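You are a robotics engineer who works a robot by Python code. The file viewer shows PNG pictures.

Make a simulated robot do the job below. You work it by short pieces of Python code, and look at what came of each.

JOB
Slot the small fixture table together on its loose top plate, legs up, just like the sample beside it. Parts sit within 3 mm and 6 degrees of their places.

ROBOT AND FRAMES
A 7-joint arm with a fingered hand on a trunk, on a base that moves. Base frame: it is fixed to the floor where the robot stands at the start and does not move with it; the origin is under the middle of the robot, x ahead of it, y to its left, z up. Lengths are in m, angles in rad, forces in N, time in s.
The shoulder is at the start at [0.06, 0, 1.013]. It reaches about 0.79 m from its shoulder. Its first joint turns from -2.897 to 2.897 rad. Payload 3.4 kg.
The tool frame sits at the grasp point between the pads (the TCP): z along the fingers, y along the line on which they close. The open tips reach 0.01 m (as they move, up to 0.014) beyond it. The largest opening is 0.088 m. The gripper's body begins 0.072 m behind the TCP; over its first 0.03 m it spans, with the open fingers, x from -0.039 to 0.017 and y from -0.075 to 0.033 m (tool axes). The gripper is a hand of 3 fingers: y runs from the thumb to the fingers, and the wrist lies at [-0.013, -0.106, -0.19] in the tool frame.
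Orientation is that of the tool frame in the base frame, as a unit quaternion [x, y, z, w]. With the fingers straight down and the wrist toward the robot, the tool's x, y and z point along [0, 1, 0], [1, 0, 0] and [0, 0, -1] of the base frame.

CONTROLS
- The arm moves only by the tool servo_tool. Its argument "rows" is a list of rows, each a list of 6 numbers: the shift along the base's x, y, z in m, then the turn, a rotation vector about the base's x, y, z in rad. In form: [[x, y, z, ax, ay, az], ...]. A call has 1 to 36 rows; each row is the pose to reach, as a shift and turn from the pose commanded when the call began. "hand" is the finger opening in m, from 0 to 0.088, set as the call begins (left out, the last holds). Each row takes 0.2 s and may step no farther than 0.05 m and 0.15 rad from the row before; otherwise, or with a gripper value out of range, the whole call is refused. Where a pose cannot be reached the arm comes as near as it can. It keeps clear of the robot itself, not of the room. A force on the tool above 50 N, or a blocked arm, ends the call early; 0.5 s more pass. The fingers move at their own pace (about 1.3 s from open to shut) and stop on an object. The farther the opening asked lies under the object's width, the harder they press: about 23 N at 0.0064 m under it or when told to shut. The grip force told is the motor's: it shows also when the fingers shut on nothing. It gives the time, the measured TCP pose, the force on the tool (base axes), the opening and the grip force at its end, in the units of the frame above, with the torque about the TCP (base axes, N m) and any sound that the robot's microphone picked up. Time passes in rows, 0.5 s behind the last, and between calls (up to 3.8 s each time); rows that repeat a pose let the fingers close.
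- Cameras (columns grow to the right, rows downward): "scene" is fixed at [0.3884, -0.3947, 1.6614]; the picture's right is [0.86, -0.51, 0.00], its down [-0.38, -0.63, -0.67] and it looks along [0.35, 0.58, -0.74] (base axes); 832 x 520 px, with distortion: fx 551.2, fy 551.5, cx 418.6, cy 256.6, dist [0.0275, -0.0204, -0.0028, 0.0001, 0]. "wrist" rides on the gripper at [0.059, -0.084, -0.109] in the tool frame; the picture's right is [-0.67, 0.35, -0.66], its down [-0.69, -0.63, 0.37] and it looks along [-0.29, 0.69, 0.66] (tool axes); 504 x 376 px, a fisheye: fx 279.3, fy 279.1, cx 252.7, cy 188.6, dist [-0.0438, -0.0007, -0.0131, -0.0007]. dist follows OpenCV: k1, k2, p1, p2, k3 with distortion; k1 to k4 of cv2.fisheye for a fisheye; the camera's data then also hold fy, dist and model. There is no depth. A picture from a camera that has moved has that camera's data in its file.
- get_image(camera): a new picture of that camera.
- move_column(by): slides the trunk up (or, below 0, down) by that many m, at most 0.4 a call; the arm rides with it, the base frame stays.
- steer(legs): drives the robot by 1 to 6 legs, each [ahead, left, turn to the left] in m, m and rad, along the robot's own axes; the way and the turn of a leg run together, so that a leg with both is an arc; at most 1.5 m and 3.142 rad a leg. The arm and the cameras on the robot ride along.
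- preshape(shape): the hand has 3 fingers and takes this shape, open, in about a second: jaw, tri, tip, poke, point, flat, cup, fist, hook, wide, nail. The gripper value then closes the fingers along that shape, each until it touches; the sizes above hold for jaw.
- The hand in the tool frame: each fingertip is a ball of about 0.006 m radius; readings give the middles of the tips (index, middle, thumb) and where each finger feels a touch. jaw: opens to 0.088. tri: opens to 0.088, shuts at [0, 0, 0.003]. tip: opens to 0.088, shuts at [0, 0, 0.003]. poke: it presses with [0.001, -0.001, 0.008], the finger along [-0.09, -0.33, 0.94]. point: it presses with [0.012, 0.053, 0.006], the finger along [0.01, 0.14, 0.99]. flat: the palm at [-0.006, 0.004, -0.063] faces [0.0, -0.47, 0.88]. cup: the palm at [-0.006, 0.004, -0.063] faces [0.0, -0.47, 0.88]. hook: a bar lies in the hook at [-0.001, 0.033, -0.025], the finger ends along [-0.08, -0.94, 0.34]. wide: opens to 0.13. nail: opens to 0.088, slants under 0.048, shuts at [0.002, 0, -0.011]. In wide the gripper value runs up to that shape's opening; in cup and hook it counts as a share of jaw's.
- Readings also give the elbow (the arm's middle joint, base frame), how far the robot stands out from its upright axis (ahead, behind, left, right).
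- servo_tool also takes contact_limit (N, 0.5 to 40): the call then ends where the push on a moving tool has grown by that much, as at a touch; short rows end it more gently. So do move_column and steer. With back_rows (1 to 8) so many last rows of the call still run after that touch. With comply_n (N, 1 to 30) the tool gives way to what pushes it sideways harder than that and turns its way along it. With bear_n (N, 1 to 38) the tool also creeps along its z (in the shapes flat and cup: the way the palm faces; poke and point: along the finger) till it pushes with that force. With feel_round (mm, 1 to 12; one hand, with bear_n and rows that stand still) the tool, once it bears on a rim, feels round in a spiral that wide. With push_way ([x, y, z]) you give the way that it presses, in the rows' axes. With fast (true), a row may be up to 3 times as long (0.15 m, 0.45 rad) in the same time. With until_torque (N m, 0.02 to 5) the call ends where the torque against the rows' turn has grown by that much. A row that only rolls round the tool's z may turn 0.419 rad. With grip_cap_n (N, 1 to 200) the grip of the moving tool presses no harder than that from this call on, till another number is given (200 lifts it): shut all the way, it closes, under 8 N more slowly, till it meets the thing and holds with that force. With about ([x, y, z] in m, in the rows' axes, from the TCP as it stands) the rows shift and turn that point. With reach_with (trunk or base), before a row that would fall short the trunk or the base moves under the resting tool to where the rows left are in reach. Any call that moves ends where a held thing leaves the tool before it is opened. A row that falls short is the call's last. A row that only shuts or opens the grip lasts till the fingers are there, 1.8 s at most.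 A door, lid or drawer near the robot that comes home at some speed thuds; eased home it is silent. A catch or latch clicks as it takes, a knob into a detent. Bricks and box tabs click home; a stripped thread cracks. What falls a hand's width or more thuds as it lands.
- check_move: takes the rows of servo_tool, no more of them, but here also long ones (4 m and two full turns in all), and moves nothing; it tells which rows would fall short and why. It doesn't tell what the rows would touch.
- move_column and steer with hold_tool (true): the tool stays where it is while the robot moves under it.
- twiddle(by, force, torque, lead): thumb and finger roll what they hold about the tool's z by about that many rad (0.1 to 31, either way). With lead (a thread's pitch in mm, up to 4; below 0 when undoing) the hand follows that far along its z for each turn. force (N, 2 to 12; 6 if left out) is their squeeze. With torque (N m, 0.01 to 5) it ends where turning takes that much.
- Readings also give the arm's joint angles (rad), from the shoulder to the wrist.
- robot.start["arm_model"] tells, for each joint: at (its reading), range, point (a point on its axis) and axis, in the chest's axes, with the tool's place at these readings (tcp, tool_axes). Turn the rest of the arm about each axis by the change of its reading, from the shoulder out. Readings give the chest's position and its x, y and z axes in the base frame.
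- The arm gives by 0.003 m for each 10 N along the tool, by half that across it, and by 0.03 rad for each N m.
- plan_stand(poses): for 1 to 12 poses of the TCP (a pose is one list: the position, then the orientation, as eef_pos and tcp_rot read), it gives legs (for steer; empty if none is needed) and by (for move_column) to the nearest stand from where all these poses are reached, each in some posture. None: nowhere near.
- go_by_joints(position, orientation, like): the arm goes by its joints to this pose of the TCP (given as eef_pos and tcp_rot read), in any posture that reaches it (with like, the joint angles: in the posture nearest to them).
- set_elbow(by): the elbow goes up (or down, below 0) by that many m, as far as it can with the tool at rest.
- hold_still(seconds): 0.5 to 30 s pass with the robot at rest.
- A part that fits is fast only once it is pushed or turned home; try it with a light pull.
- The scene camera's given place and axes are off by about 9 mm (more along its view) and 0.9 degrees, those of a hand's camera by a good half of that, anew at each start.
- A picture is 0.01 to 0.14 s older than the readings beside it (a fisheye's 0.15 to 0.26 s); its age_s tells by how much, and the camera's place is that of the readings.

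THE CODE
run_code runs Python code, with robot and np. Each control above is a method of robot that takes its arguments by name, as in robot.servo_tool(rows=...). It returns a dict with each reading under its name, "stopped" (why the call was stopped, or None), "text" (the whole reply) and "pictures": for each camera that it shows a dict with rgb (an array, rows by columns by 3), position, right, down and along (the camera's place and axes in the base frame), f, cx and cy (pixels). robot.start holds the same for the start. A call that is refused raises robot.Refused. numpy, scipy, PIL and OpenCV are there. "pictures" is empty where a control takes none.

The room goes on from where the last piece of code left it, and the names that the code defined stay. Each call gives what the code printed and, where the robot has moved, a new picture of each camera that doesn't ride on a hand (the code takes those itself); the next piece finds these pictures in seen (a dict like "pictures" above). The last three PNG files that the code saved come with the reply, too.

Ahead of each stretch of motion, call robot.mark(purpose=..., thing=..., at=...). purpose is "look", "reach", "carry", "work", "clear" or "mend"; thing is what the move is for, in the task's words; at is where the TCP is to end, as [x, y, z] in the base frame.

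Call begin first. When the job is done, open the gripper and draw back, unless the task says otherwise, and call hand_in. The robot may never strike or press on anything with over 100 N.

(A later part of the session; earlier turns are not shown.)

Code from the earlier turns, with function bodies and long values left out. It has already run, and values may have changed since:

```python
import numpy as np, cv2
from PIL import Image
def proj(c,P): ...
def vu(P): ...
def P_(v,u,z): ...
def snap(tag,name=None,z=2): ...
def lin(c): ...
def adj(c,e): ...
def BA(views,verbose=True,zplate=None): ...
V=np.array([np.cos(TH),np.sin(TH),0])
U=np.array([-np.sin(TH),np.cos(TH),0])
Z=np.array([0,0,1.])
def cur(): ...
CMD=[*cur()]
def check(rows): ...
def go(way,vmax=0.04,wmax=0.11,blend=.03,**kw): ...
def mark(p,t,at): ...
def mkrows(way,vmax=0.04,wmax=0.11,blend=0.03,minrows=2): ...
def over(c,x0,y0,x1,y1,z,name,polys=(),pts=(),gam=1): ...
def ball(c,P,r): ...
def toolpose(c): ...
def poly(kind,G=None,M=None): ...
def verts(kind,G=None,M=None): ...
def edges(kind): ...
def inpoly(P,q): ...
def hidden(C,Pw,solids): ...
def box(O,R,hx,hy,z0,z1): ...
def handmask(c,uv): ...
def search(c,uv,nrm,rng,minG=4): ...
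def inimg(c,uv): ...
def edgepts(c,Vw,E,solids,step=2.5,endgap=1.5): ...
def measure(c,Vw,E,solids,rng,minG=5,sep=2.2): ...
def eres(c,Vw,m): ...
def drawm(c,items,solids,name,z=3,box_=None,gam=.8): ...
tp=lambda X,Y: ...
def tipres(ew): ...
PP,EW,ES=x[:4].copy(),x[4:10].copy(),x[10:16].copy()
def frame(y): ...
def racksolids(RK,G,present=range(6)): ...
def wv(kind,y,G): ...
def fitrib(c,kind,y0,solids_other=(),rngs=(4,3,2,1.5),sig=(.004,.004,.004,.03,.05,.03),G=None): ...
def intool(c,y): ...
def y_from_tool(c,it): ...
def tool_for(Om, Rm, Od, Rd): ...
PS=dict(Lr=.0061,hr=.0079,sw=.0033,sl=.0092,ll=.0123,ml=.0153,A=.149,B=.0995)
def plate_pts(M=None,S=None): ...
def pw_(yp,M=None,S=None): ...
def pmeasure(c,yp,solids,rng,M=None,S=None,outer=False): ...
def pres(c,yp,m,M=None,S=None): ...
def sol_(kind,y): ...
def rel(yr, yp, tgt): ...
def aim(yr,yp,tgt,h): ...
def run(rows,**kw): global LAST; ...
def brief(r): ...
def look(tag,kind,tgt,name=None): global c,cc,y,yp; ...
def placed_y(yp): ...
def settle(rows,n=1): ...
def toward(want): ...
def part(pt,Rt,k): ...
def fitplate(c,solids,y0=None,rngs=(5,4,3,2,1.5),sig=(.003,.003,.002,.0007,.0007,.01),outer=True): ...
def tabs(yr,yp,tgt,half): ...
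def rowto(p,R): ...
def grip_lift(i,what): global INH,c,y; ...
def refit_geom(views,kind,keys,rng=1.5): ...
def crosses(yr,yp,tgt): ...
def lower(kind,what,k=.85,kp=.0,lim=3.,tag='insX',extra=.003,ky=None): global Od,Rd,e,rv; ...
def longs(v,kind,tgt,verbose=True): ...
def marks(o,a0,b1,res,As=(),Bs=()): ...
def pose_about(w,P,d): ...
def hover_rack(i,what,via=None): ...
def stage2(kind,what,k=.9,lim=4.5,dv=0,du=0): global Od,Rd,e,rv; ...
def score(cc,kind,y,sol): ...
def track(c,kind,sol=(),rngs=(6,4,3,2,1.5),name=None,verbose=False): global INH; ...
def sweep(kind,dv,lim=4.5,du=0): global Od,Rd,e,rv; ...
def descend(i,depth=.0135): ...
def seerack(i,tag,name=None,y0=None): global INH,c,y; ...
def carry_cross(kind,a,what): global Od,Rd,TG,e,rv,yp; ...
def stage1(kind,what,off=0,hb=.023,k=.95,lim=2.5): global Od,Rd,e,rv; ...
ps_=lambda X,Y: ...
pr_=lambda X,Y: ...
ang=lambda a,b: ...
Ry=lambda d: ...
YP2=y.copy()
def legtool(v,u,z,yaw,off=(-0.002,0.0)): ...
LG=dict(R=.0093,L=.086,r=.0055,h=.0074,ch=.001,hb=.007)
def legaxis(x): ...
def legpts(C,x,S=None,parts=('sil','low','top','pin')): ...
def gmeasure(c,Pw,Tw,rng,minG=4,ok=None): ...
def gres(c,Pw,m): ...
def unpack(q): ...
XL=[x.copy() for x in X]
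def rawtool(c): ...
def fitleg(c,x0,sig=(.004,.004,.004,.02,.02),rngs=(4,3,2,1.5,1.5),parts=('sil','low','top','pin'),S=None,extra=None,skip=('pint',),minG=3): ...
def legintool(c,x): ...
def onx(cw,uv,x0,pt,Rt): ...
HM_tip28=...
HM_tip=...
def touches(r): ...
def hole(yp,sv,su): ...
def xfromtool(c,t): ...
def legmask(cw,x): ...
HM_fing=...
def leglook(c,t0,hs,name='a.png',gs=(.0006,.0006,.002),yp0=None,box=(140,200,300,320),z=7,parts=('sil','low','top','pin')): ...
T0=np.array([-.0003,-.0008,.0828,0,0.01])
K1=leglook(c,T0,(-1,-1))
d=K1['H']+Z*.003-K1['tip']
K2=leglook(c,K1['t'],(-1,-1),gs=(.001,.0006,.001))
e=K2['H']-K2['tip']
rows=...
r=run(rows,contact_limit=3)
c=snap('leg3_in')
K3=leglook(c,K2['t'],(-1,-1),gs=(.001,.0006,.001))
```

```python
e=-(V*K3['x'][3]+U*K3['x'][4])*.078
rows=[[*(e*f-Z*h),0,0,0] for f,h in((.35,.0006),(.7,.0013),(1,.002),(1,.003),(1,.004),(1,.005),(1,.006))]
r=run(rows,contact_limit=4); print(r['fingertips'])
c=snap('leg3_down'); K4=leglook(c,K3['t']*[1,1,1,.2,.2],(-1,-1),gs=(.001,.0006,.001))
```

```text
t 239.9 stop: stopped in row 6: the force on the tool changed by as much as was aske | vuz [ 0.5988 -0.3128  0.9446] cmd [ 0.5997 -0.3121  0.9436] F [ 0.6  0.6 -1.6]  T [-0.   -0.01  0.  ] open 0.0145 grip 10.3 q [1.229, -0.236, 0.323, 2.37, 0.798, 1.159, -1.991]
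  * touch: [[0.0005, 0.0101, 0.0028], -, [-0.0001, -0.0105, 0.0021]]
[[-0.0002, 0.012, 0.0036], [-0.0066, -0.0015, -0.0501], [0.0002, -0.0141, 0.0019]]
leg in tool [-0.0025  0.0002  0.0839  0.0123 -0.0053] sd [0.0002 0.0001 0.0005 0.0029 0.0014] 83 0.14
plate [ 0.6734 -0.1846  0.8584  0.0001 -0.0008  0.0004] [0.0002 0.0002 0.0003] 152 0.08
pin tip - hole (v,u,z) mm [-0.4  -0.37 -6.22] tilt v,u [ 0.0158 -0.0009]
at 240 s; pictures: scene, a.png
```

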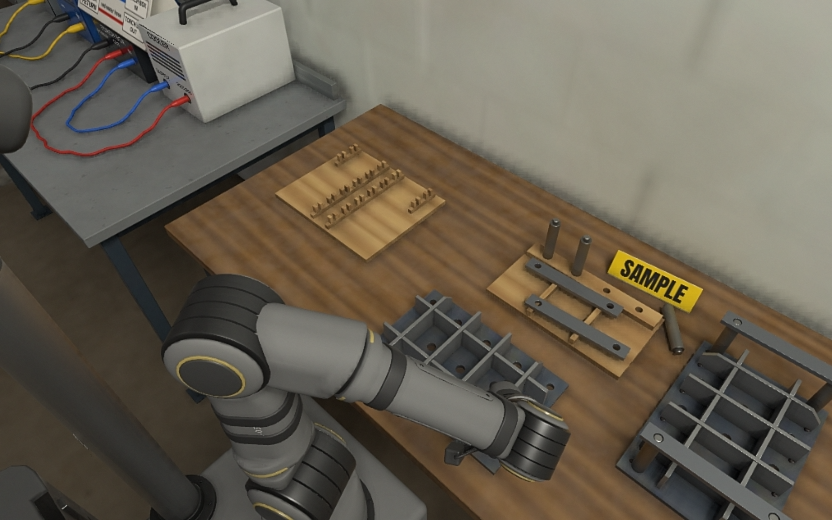

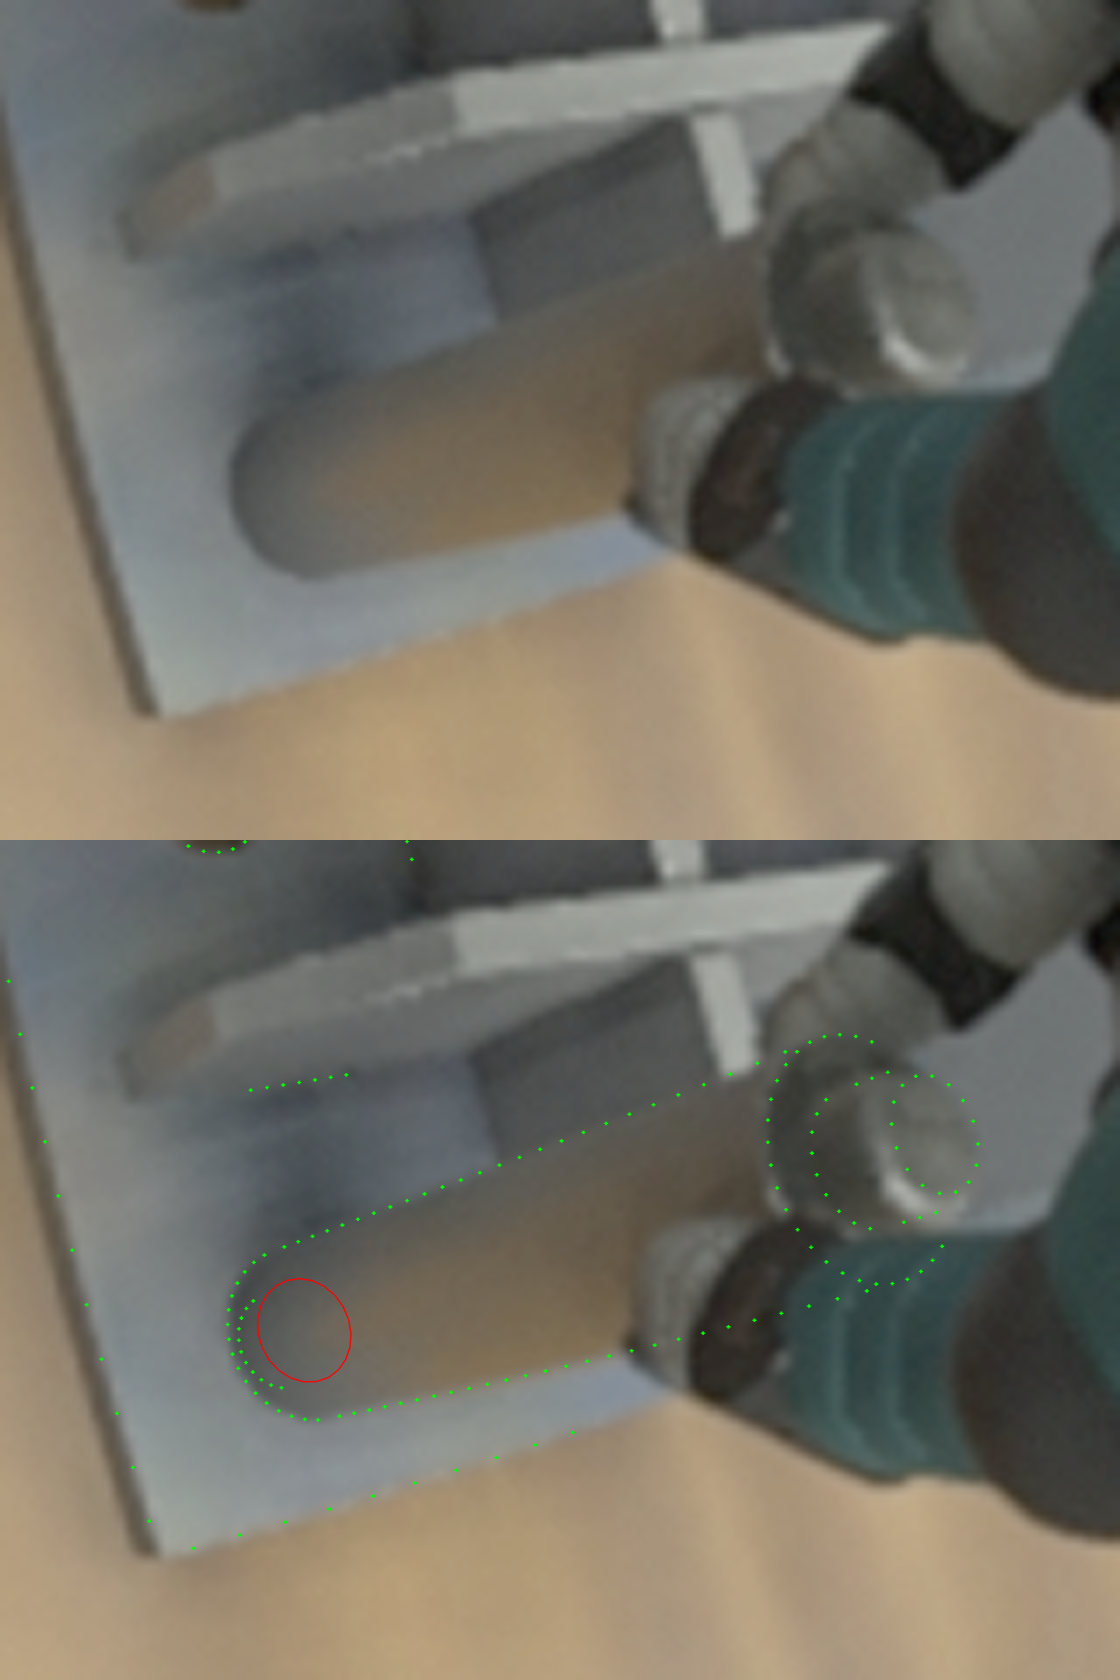

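```python
mark('work','leg',CMD[0]-Z*.0015)
r=run([[0,0,-.0008,0,0,0],[0,0,-.0016,0,0,0]])
mark('clear','leg',CMD[0]+Z*.04)
r=run([[0]*6]*2,hand=.030); print(r['fingertips'])
c=snap('leg3_open'); cw=adj(c,EW); cw['mask']=HM_tip28
x,sd,m,med=fitleg(cw,K4['x'],sig=(.004,.004,.004,.05,.05)); print(np.round(x,4),np.round(sd,4),med, np.round(legintool(c,x),4))
yp,sdp,mp,medp=fitplate(dict(cw,mask=HM_fing+HM_tip28+[legmask(cw,x)]),[sol_(k,y) for k,y in placed_y(YP2)],YP2,rngs=(6,5,4,3,2,1.5),sig=(.004,.004,.002,.0007,.0007,.01))
print('shoulder - hole',vu(legaxis(x)[0]-hole(yp,-1,-1))*1000)
over(cw,140,200,300,320,7,'a.png',pts=[legpts(cw['position'],x)[0]],gam=.6)
```

```text
t 240.5 stop:  | vuz [ 0.5985 -0.3103  0.9435] cmd [ 0.5997 -0.3121  0.942 ] F [ 0.3 -0.7  2.6]  T [-0.02 -0.04 -0.01] open 0.0145 grip 10.0 q [1.227, -0.237, 0.323, 2.374, 0.799, 1.157, -1.991]
  * touch: [[-0.0002, 0.0091, 0.0034], -, [0.0002, -0.0097, 0.0013]]
t 241.9 stop:  | vuz [ 0.5991 -0.3101  0.9426] cmd [ 0.5997 -0.3121  0.942 ] F [ 0.1 -0.   0.8] mean T [0.01 0.01 0.02] open 0.0302 grip 0.2 q [1.227, -0.234, 0.323, 2.374, 0.799, 1.154, -1.993]
[[0.0002, 0.0218, 0.004], [-0.0071, -0.0036, -0.0417], [-0.0002, -0.0216, 0.0022]]
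[ 0.5989 -0.3142  0.8615 -0.0039 -0.0063] [0.0003 0.0001 0.0006 0.0035 0.0013] 0.1517972566592391 [-0.0015 -0.002   0.0808  0.004   0.0105]
shoulder - hole [-0.9073 -0.1252  1.7595]
at 242 s; pictures: scene, a.png
```

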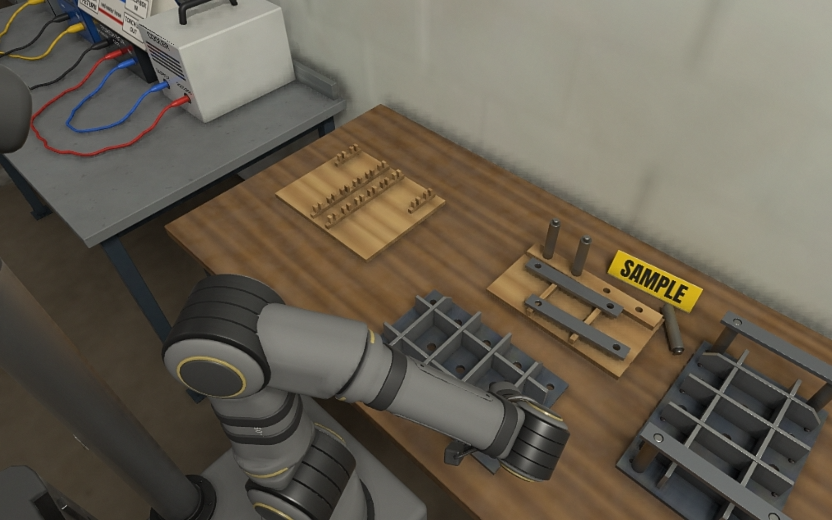

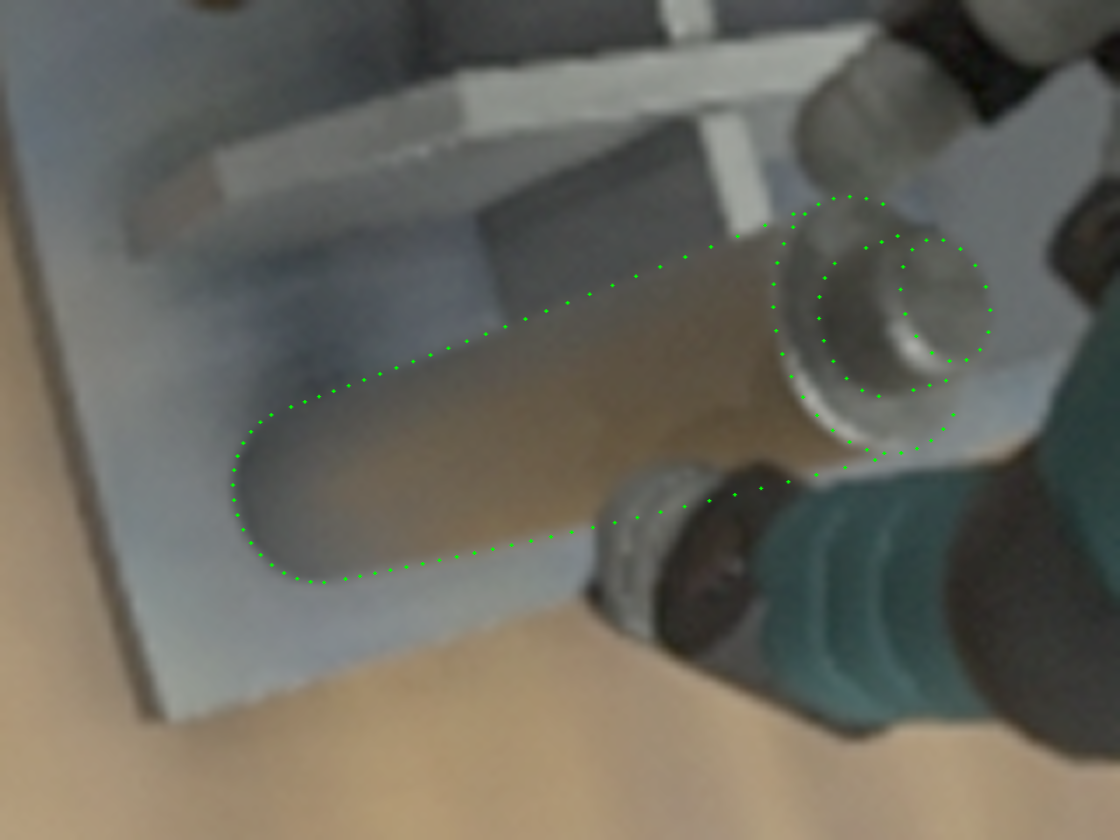

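```python
p0=CMD[0].copy(); G=P_(.9770,-.1512,.9595)
mark('reach','leg',G)
way=[(p0+Z*.03,Ry(40)),(p0+Z*.06+V*.03+U*.012,Ry(36)),(P_(.93,-.165,1.003),Ry(-10)),(G+Z*.043,Ry(-10)),(G,Ry(-10))]
rows=settle(mkrows(way,vmax=.04,blend=.02),3); print(len(rows))
ck=check(rows)
if 'every row is in reach' in ck['text']:
    r=run(rows); print(r['fingertips'])
    c=snap('leg1_at','w.png',2); cw=adj(c,EW); cw['mask']=HM_tip28
    x,sd,m,med=fitleg(cw,XL[0]*[1,1,1,0,0]+[0,.001,-.001,0,0],sig=(.004,.004,.001,.002,.002),rngs=(6,5,4,3,2,1.5)); print(np.round(x,4),len(m['idx']),round(med,2)); print(np.round(legintool(c,x),4),vu(toolpose(c)[0]))
    over(cw,150,170,330,320,6,'a.png',pts=[legpts(cw['position'],x)[0]],gam=.7)
```

```text
18
check: every row is in reach | fingertips at the last pose, as now bent (base frame): [[1.002, 0.113, 0.955], [0.979, 0.104, 1.0], [0.959, 0.109, 0.957]]
t 245.6 stop:  | vuz [ 0.9767 -0.1498  0.9575] cmd [ 0.977  -0.1512  0.9595] F [-0.   0.1  0.2] mean T [ 0.01 -0.01  0.03] open 0.0306 grip 0.1 q [0.194, 0.796, 0.511, 1.042, -0.721, 0.82, 0.609]
[[0.0002, 0.0218, 0.004], [-0.0081, -0.0036, -0.0393], [-0.0002, -0.0216, 0.0022]]
[ 0.9777 -0.1478  0.8759 -0.0012 -0.0006] 98 0.15
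[ 0.0022 -0.0004  0.0811  0.0025  0.0043] [ 0.9776 -0.1501  0.957 ]
at 246 s; pictures: scene, w.png, a.png
```

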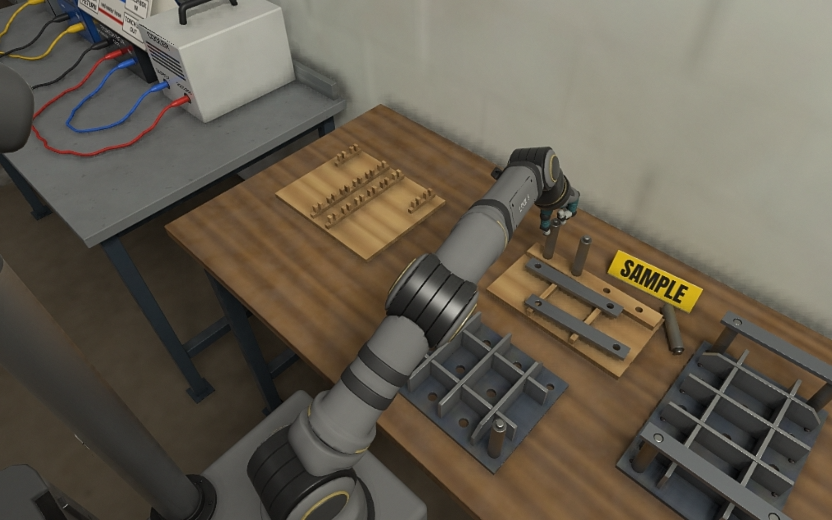

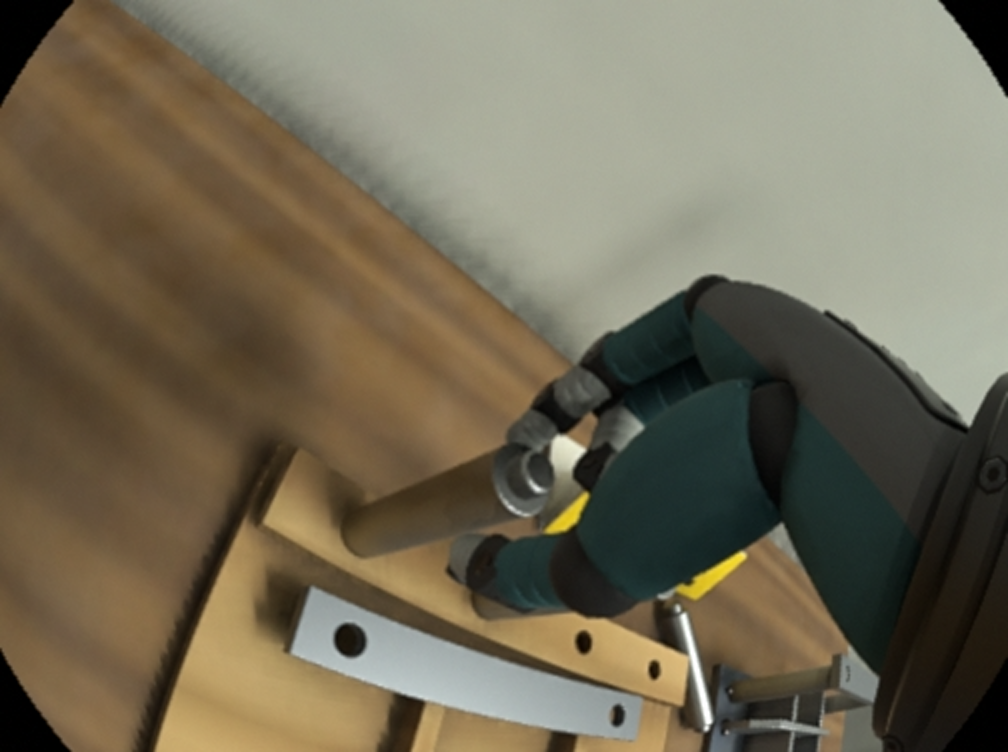

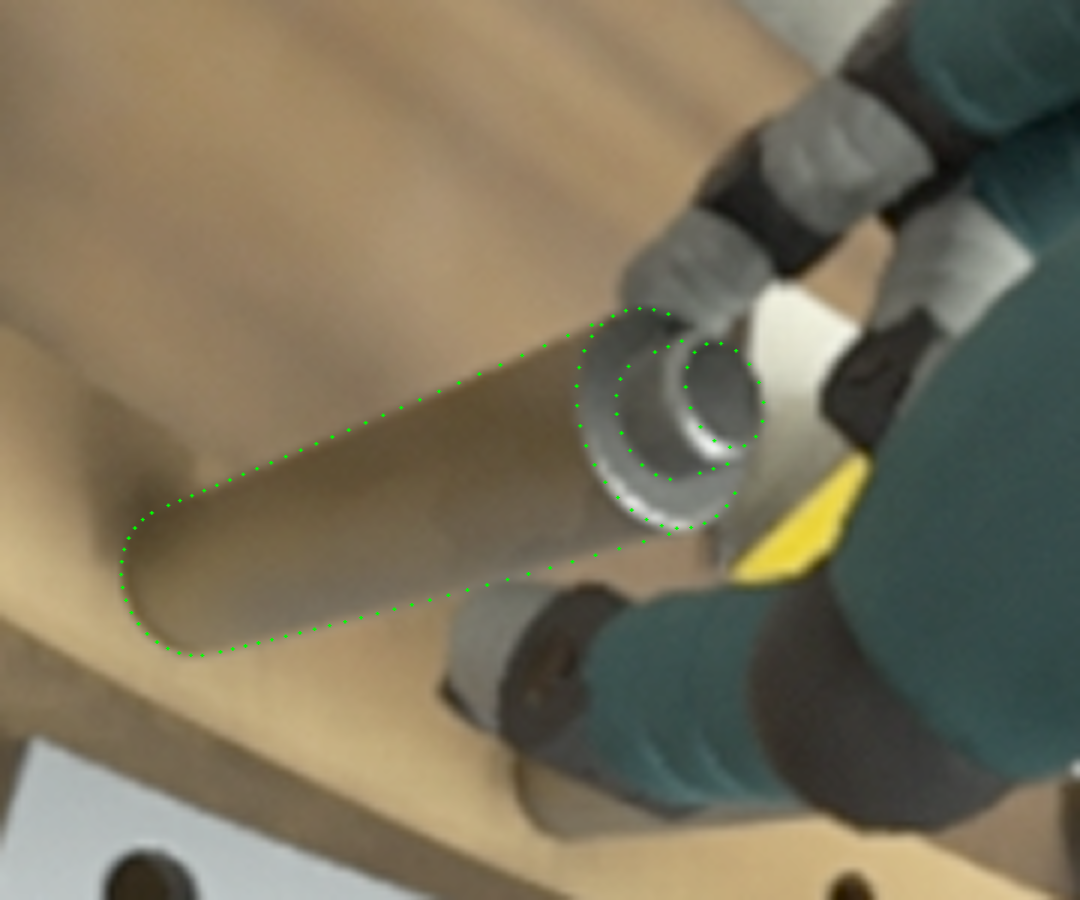

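```python
d=CMD[1][:,0]*.0013
r=run([[*d,0,0,0]])
c=snap('leg1_at2'); cw=adj(c,EW); cw['mask']=HM_tip28
x,sd,m,med=fitleg(cw,x,sig=(.004,.004,.001,.002,.002),rngs=(4,3,2,1.5)); t=legintool(c,x); print(np.round(t,4))
if -.0003<t[0]<.0019:
    r=run([[0]*6]*2,hand=0,grip_cap_n=10); print(r['fingertips'])
    c=snap('leg1_grip','w.png',2); cw=adj(c,EW); cw['mask']=HM_tip
    x,sd,m,med=fitleg(cw,x,sig=(.004,.004,.001,.03,.03),rngs=(4,3,2,1.5)); t=legintool(c,x); print(np.round(t,4))
```

```text
t 246.6 stop:  | vuz [ 0.9775 -0.1492  0.9573] cmd [ 0.9772 -0.1499  0.9595] F [0.3 0.2 0. ]  T [ 0.    0.01 -0.03] open 0.0306 grip 0.0 q [0.192, 0.794, 0.51, 1.044, -0.721, 0.822, 0.611]
[0.0008 0.0002 0.0811 0.0019 0.0042]
t 248.2 stop:  | vuz [ 0.9776 -0.1492  0.9572] cmd [ 0.9772 -0.1499  0.9595] F [ 0.3 -0.1 -0. ] mean T [ 0.02 -0.04 -0.01] open 0.0137 grip 9.9 q [0.192, 0.794, 0.51, 1.044, -0.721, 0.82, 0.613]
  * touch: [[0.0004, 0.0079, 0.0042], -, [0.0, -0.0107, 0.0018]]
[[0.0003, 0.0121, 0.0045], [-0.0074, -0.0033, -0.0452], [0.0006, -0.0161, 0.0023]]
[ 0.0002 -0.0019  0.0819  0.0069  0.0322]
at 248 s; pictures: scene, w.png
```

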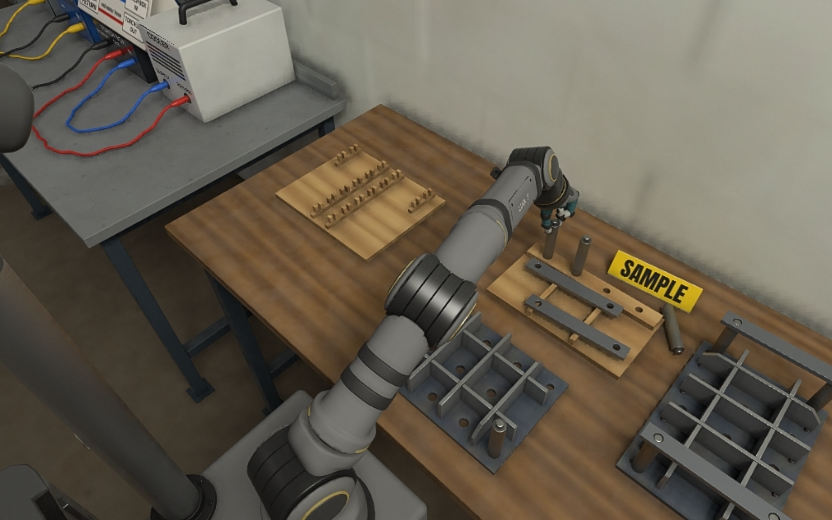

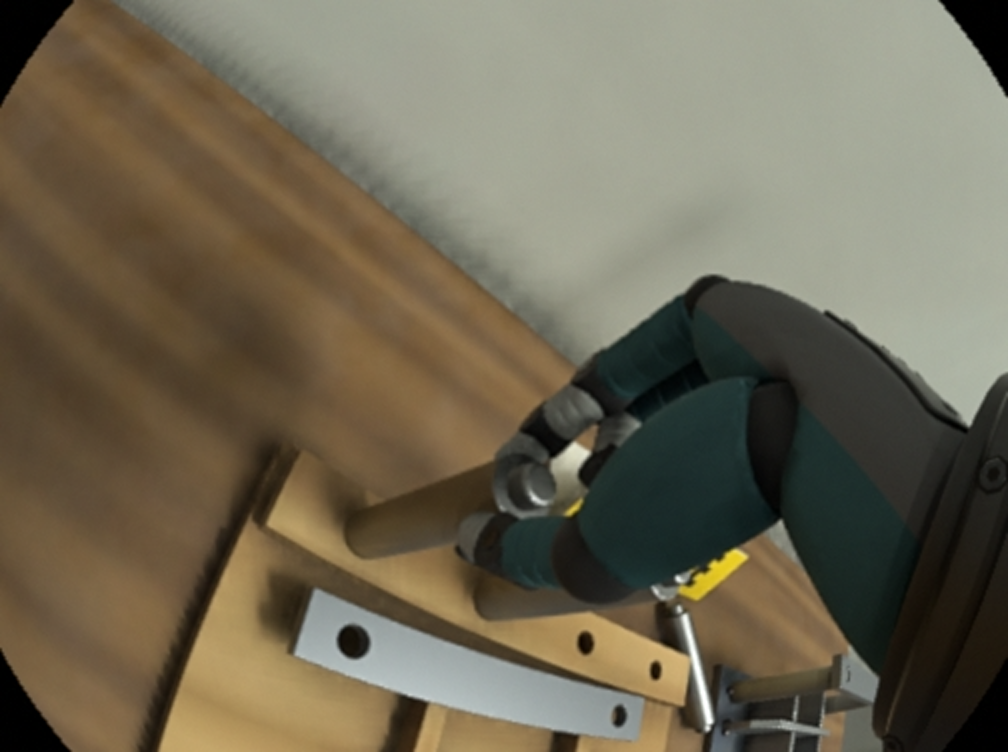

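```python
def carryleg(hs,yaw0,yaw1,via,hover=.101):
    H=hole(YP2,*hs); p0=CMD[0].copy(); mark('carry','leg',H+Z*.083)
    way=[(p0+Z*.012,Ry(yaw0)),(p0+Z*.04-V*.004,Ry(yaw0))]+via+[(H+Z*.153,Ry(yaw1)),(H+Z*hover,Ry(yaw1))]
    rows=mkrows(way,vmax=.028,blend=.025)
    rows=settle(np.r_[[[0,0,.001,0,0,0],[0,0,.0035,0,0,0]],rows],3); return rows
T1=t.copy()
rows=carryleg((-1,1),-10,-30,[(P_(.88,-.12,1.012),Ry(-15)),(P_(.72,-.065,1.012),Ry(-27))]); print(len(rows))
ck=check(rows)
if 'every row is in reach' in ck['text']:
    r=run(rows); print(r['fingertips'])
    c=snap('leg1_over','w.png',2); K1=leglook(c,T1*[1,1,1,0,0],(-1,1),gs=(.001,.0008,.0015))
```

```text
24
check: every row is in reach | fingertips at the last pose, as now bent (base frame): [[0.605, 0.104, 0.956], [0.588, 0.101, 1.005], [0.578, 0.111, 0.958]]
t 253.8 stop:  | vuz [ 0.6007 -0.0528  0.9585] cmd [ 0.6016 -0.053   0.96  ] F [ 0.   0.1 -2.4] mean T [-0.01  0.03  0.02] open 0.0136 grip 10.5 q [-0.012, -0.494, 0.749, 2.417, -0.358, 0.927, 1.459]
  * touch: [[0.0002, 0.0082, 0.0042], -, [-0.0004, -0.0128, 0.0021]]
[[-0.0007, 0.0117, 0.004], [-0.0073, -0.0017, -0.0502], [0.0006, -0.0161, 0.0023]]
leg in tool [ 0.0012 -0.0032  0.0809  0.0002  0.0056] sd [0.0001 0.0003 0.0006 0.0022 0.0032] 86 0.23
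plate [ 0.6743 -0.1818  0.8575 -0.     -0.001  -0.0039] [0.0003 0.0002 0.0004] 106 0.05
pin tip - hole (v,u,z) mm [-3.35  3.24 12.89] tilt v,u [-0.0028  0.0041]
at 254 s; pictures: scene, w.png, a.png
```

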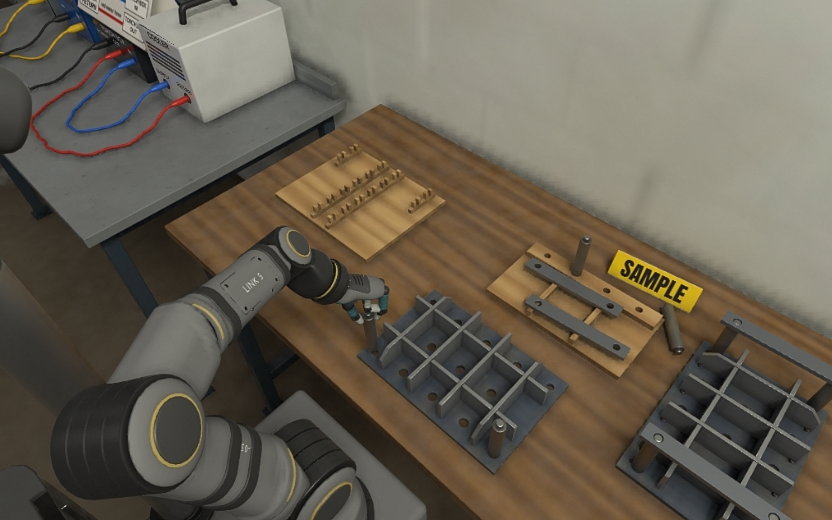

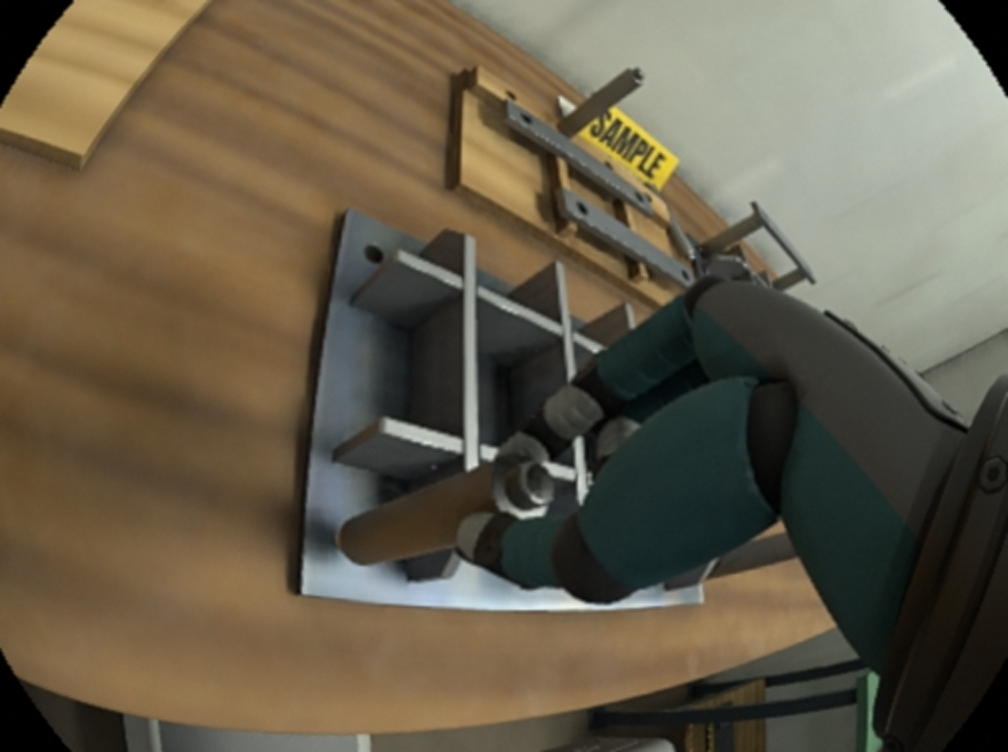

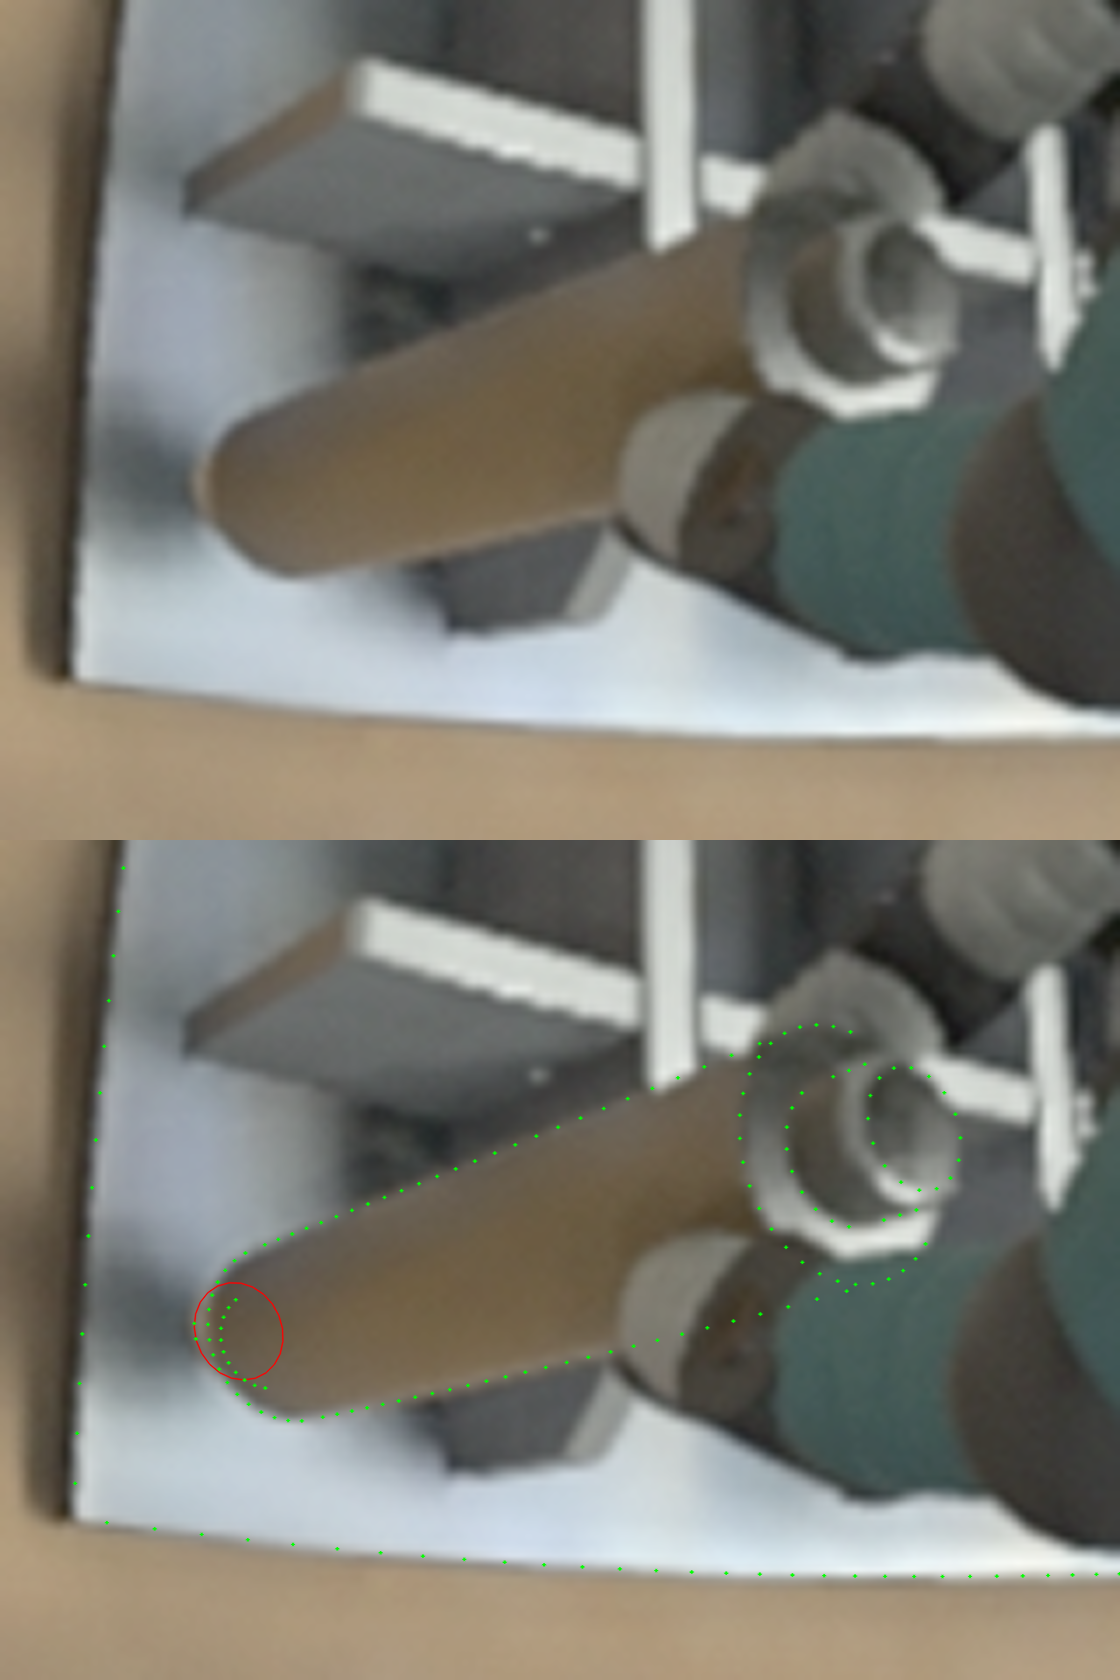

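```python
def near(K,h=.003):
    d=K['H']+Z*h-K['tip']
    return run(settle(np.array([[*(d*[f,f,k]),0,0,0] for f,k in((.3,.2),(.7,.5),(1,.8),(1,1))]),2))
r=near(K1); c=snap('leg1_near'); K2=leglook(c,np.r_[.0003,-.0023,.0819,K1['t'][3:]],(-1,1),gs=(.0006,.0006,.001))
```

```text
t 255.1 stop:  | vuz [ 0.6037 -0.0548  0.9493] cmd [ 0.6049 -0.0563  0.9501] F [-0.5  0.1 -2.4] mean T [-0.01  0.    0.02] open 0.0128 grip 9.8 q [0.009, -0.473, 0.764, 2.438, -0.379, 0.887, 1.484]
  * touch: [[-0.0003, 0.0077, 0.0048], -, [0.0001, -0.0106, 0.0021]]
leg in tool [ 0.0012 -0.0028  0.0813  0.0021 -0.0093] sd [0.0001 0.0003 0.0005 0.002  0.0032] 85 0.27
plate [ 0.6747 -0.1813  0.8578 -0.     -0.001  -0.0006] [0.0003 0.0002 0.0004] 104 0.05
pin tip - hole (v,u,z) mm [0.59 0.27 2.32] tilt v,u [ 0.0099 -0.0044]
at 255 s; pictures: scene, a.png
```

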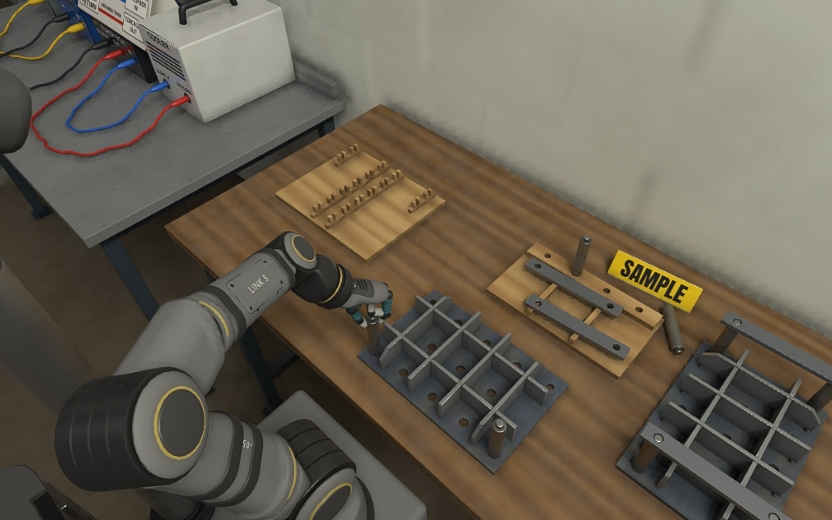

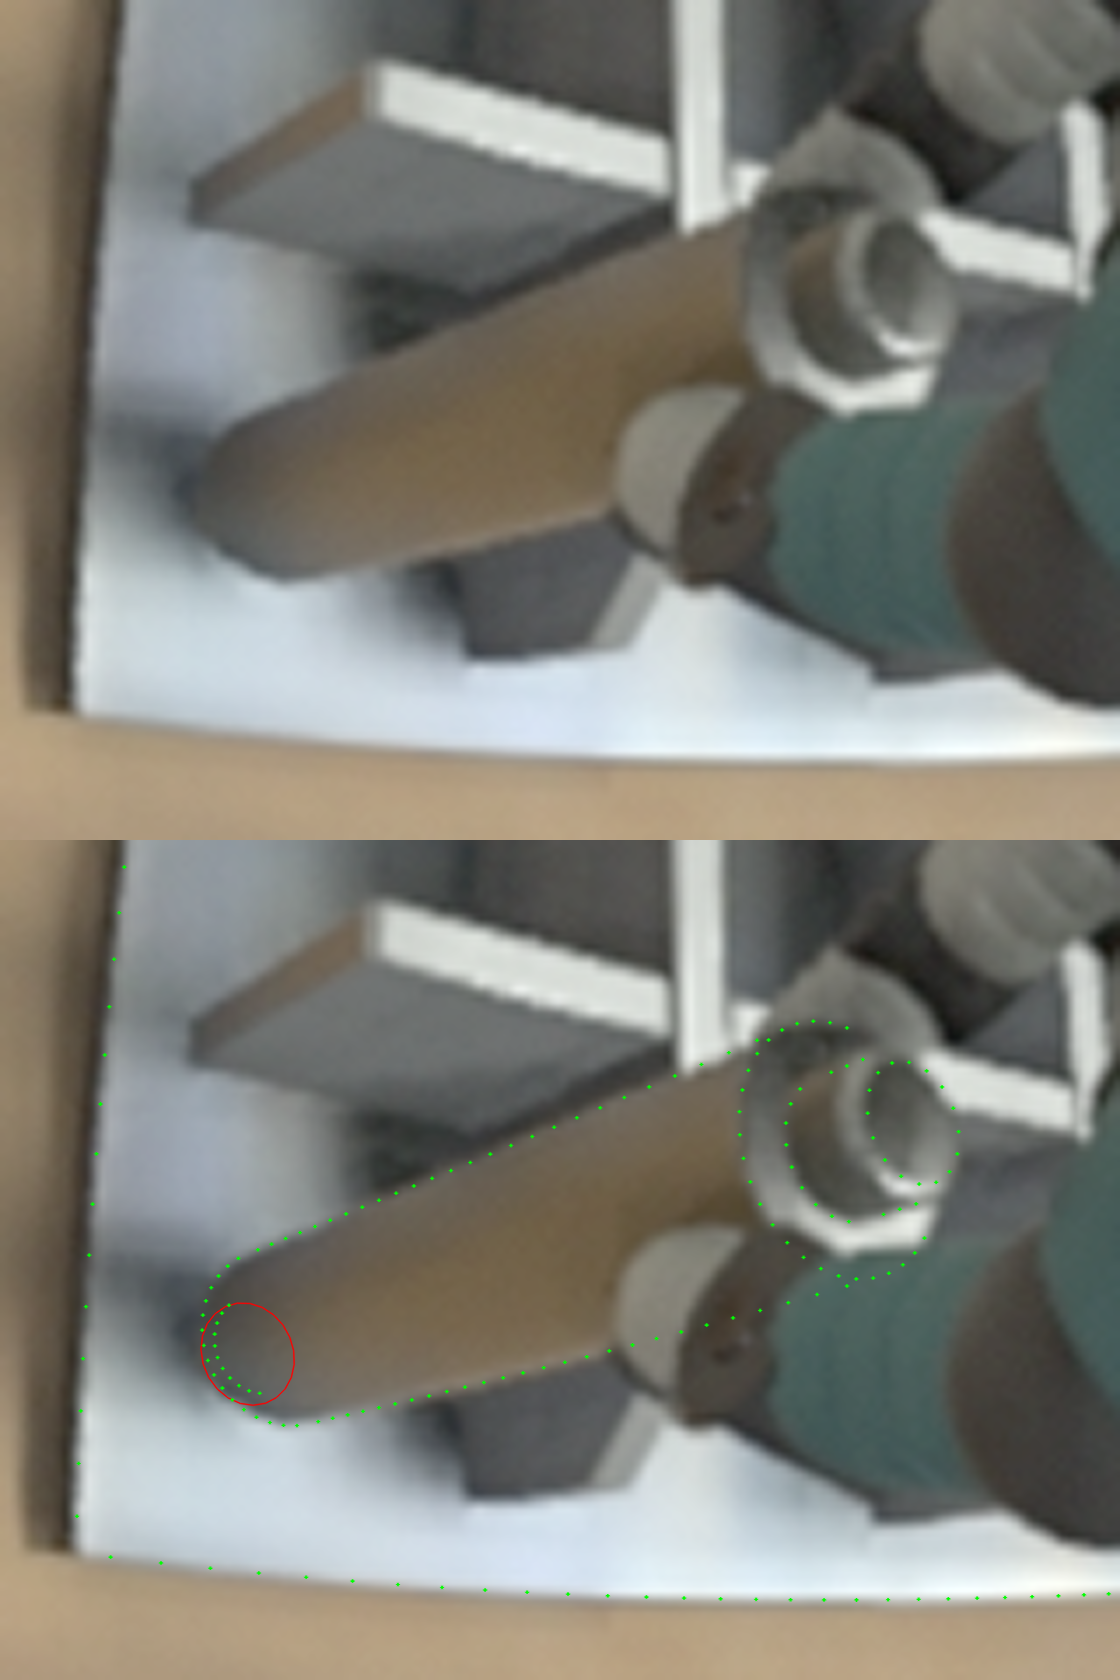

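```python
def lower(K,limit=3.5,extra=.002,gain=1.):
    e=(K['H']-K['tip'])*gain; h=(K['tip']-K['H'])[2]; e[2]=0; tot=h+LG['hb']+extra
    zs=np.r_[.0005,np.arange(.002,tot,.0017),tot]
    return run([[*(e-Z*z),0,0,0] for z in zs],contact_limit=limit)
r=lower(K2); print(r['fingertips'])
c=snap('leg1_in'); K3=leglook(c,np.r_[.0003,-.0023,.0819,K2['t'][3:]],(-1,1),gs=(.0006,.0006,.001))
```

```text
t 257.3 stop: stopped in row 8: the force on the tool changed by as much as was aske | vuz [ 0.6029 -0.055   0.9424] cmd [ 0.6043 -0.0565  0.9424] F [-0.3  0.1 -1.4]  T [-0.05 -0.01 -0.03] open 0.0128 grip 9.8 q [0.017, -0.466, 0.782, 2.454, -0.387, 0.867, 1.504]
  * touch: [[0.0003, 0.0079, 0.0044], -, [0.0003, -0.0114, 0.0022]]
[[0.0002, 0.0116, 0.0041], [-0.0073, -0.0017, -0.0502], [-0.0006, -0.0148, 0.0021]]
leg in tool [ 0.0012 -0.0023  0.0814  0.0069 -0.0182] sd [0.0001 0.0002 0.0005 0.0022 0.0029] 87 0.26
plate [ 0.6756 -0.1821  0.8588 -0.     -0.001  -0.0026] [0.0003 0.0002 0.0004] 100 0.05
pin tip - hole (v,u,z) mm [-0.33  0.67 -5.1 ] tilt v,u [ 0.0128 -0.0123]
at 257 s; pictures: scene, a.png
```

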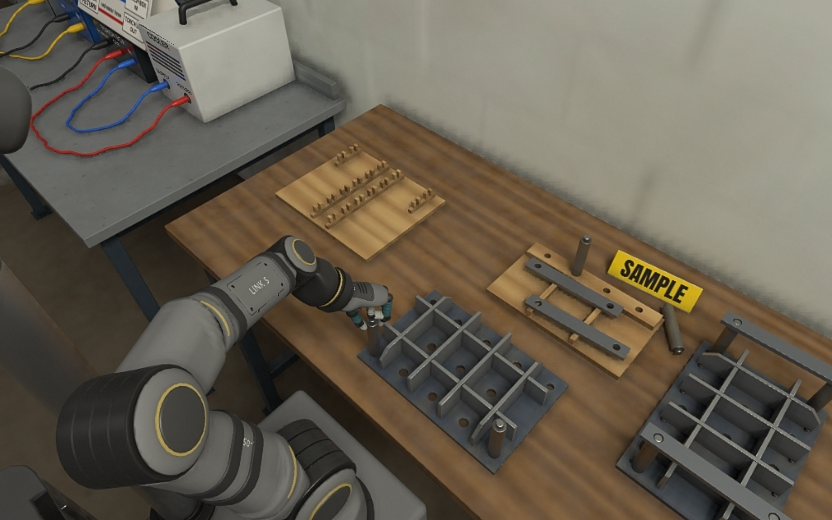

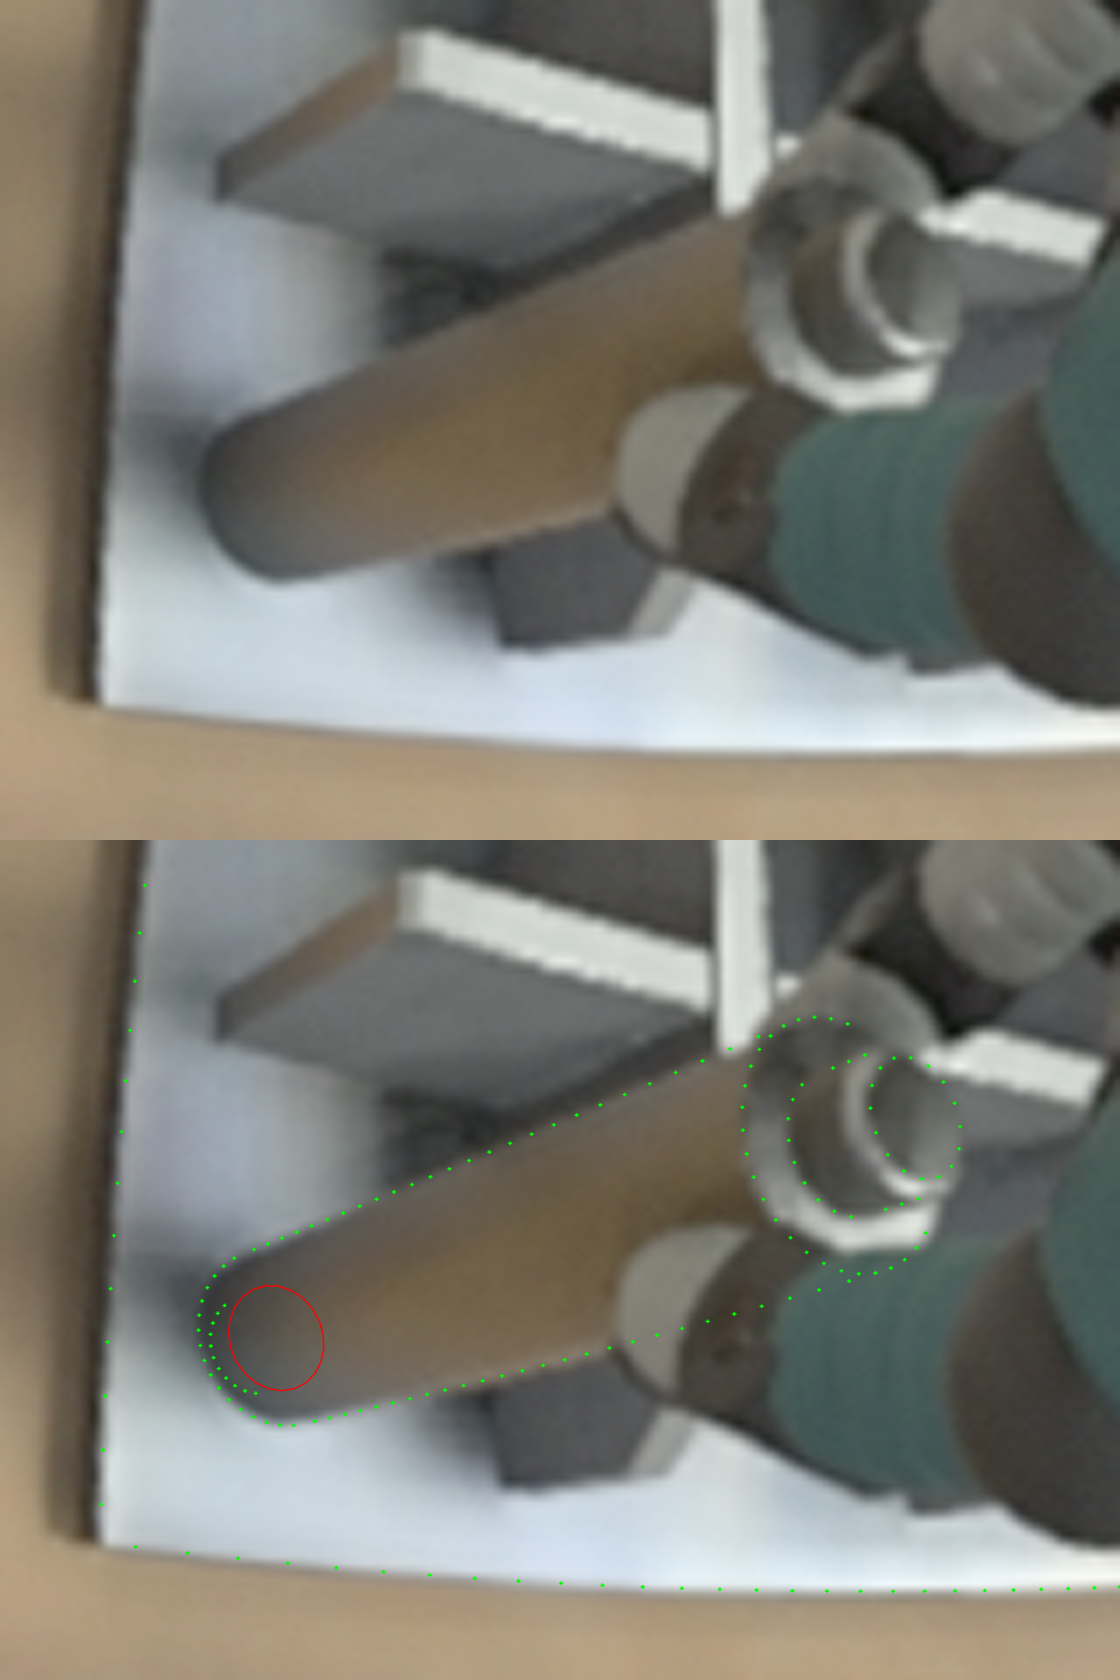

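```python
def release(K,hs,press=.0018):
    mark('work','leg',CMD[0]-Z*press)
    r=run([[0,0,-press/2,0,0,0],[0,0,-press,0,0,0]])
    mark('clear','leg',CMD[0]+Z*.04)
    r=run([[0]*6]*2,hand=.030); print(r['fingertips'])
    c=snap('leg_open'); cw=adj(c,EW); cw['mask']=HM_tip28
    x,sd,m,med=fitleg(cw,K['x'],sig=(.004,.004,.004,.05,.05)); print(np.round(x,4),np.round(sd,4),med, np.round(legintool(c,x),4))
    yp,sdp,mp,medp=fitplate(dict(cw,mask=HM_fing+HM_tip28+[legmask(cw,x)]),[sol_(k,y) for k,y in placed_y(YP2)],YP2,rngs=(6,5,4,3,2,1.5),sig=(.004,.004,.002,.0007,.0007,.01))
    print('shoulder - hole',vu(legaxis(x)[0]-hole(yp,*hs))*1000)
    over(cw,140,200,300,320,7,'a.png',pts=[legpts(cw['position'],x)[0]],gam=.6)
release(K3,(-1,1))
```

```text
t 258.1 stop:  | vuz [ 0.6031 -0.0551  0.9419] cmd [ 0.6043 -0.0565  0.9406] F [0. 0. 3.]  T [-0.02 -0.   -0.01] open 0.0128 grip 9.6 q [0.019, -0.464, 0.784, 2.456, -0.389, 0.864, 1.508]
  * touch: [[-0.0002, 0.0079, 0.0039], -, [0.0001, -0.0115, 0.0023]]
t 260.4 stop:  | vuz [ 0.6031 -0.0552  0.9427] cmd [ 0.6043 -0.0565  0.9406] F [-0.   0.  -0.2] mean T [-0.01 -0.04  0.02] open 0.0321 grip 0.1 q [0.017, -0.466, 0.78, 2.454, -0.387, 0.867, 1.503]
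[[-0.0004, 0.0216, 0.0023], [-0.0067, -0.0025, -0.0403], [0.0009, -0.0217, 0.0022]]
[ 0.6011 -0.0525  0.8613 -0.0037  0.002 ] [0.0002 0.0003 0.0007 0.0018 0.0036] 0.26361038646198487 [ 0.0017 -0.0045  0.081   0.0025  0.0029]
shoulder - hole [-0.4736  0.7446  2.6075]
at 260 s; pictures: scene, a.png
```

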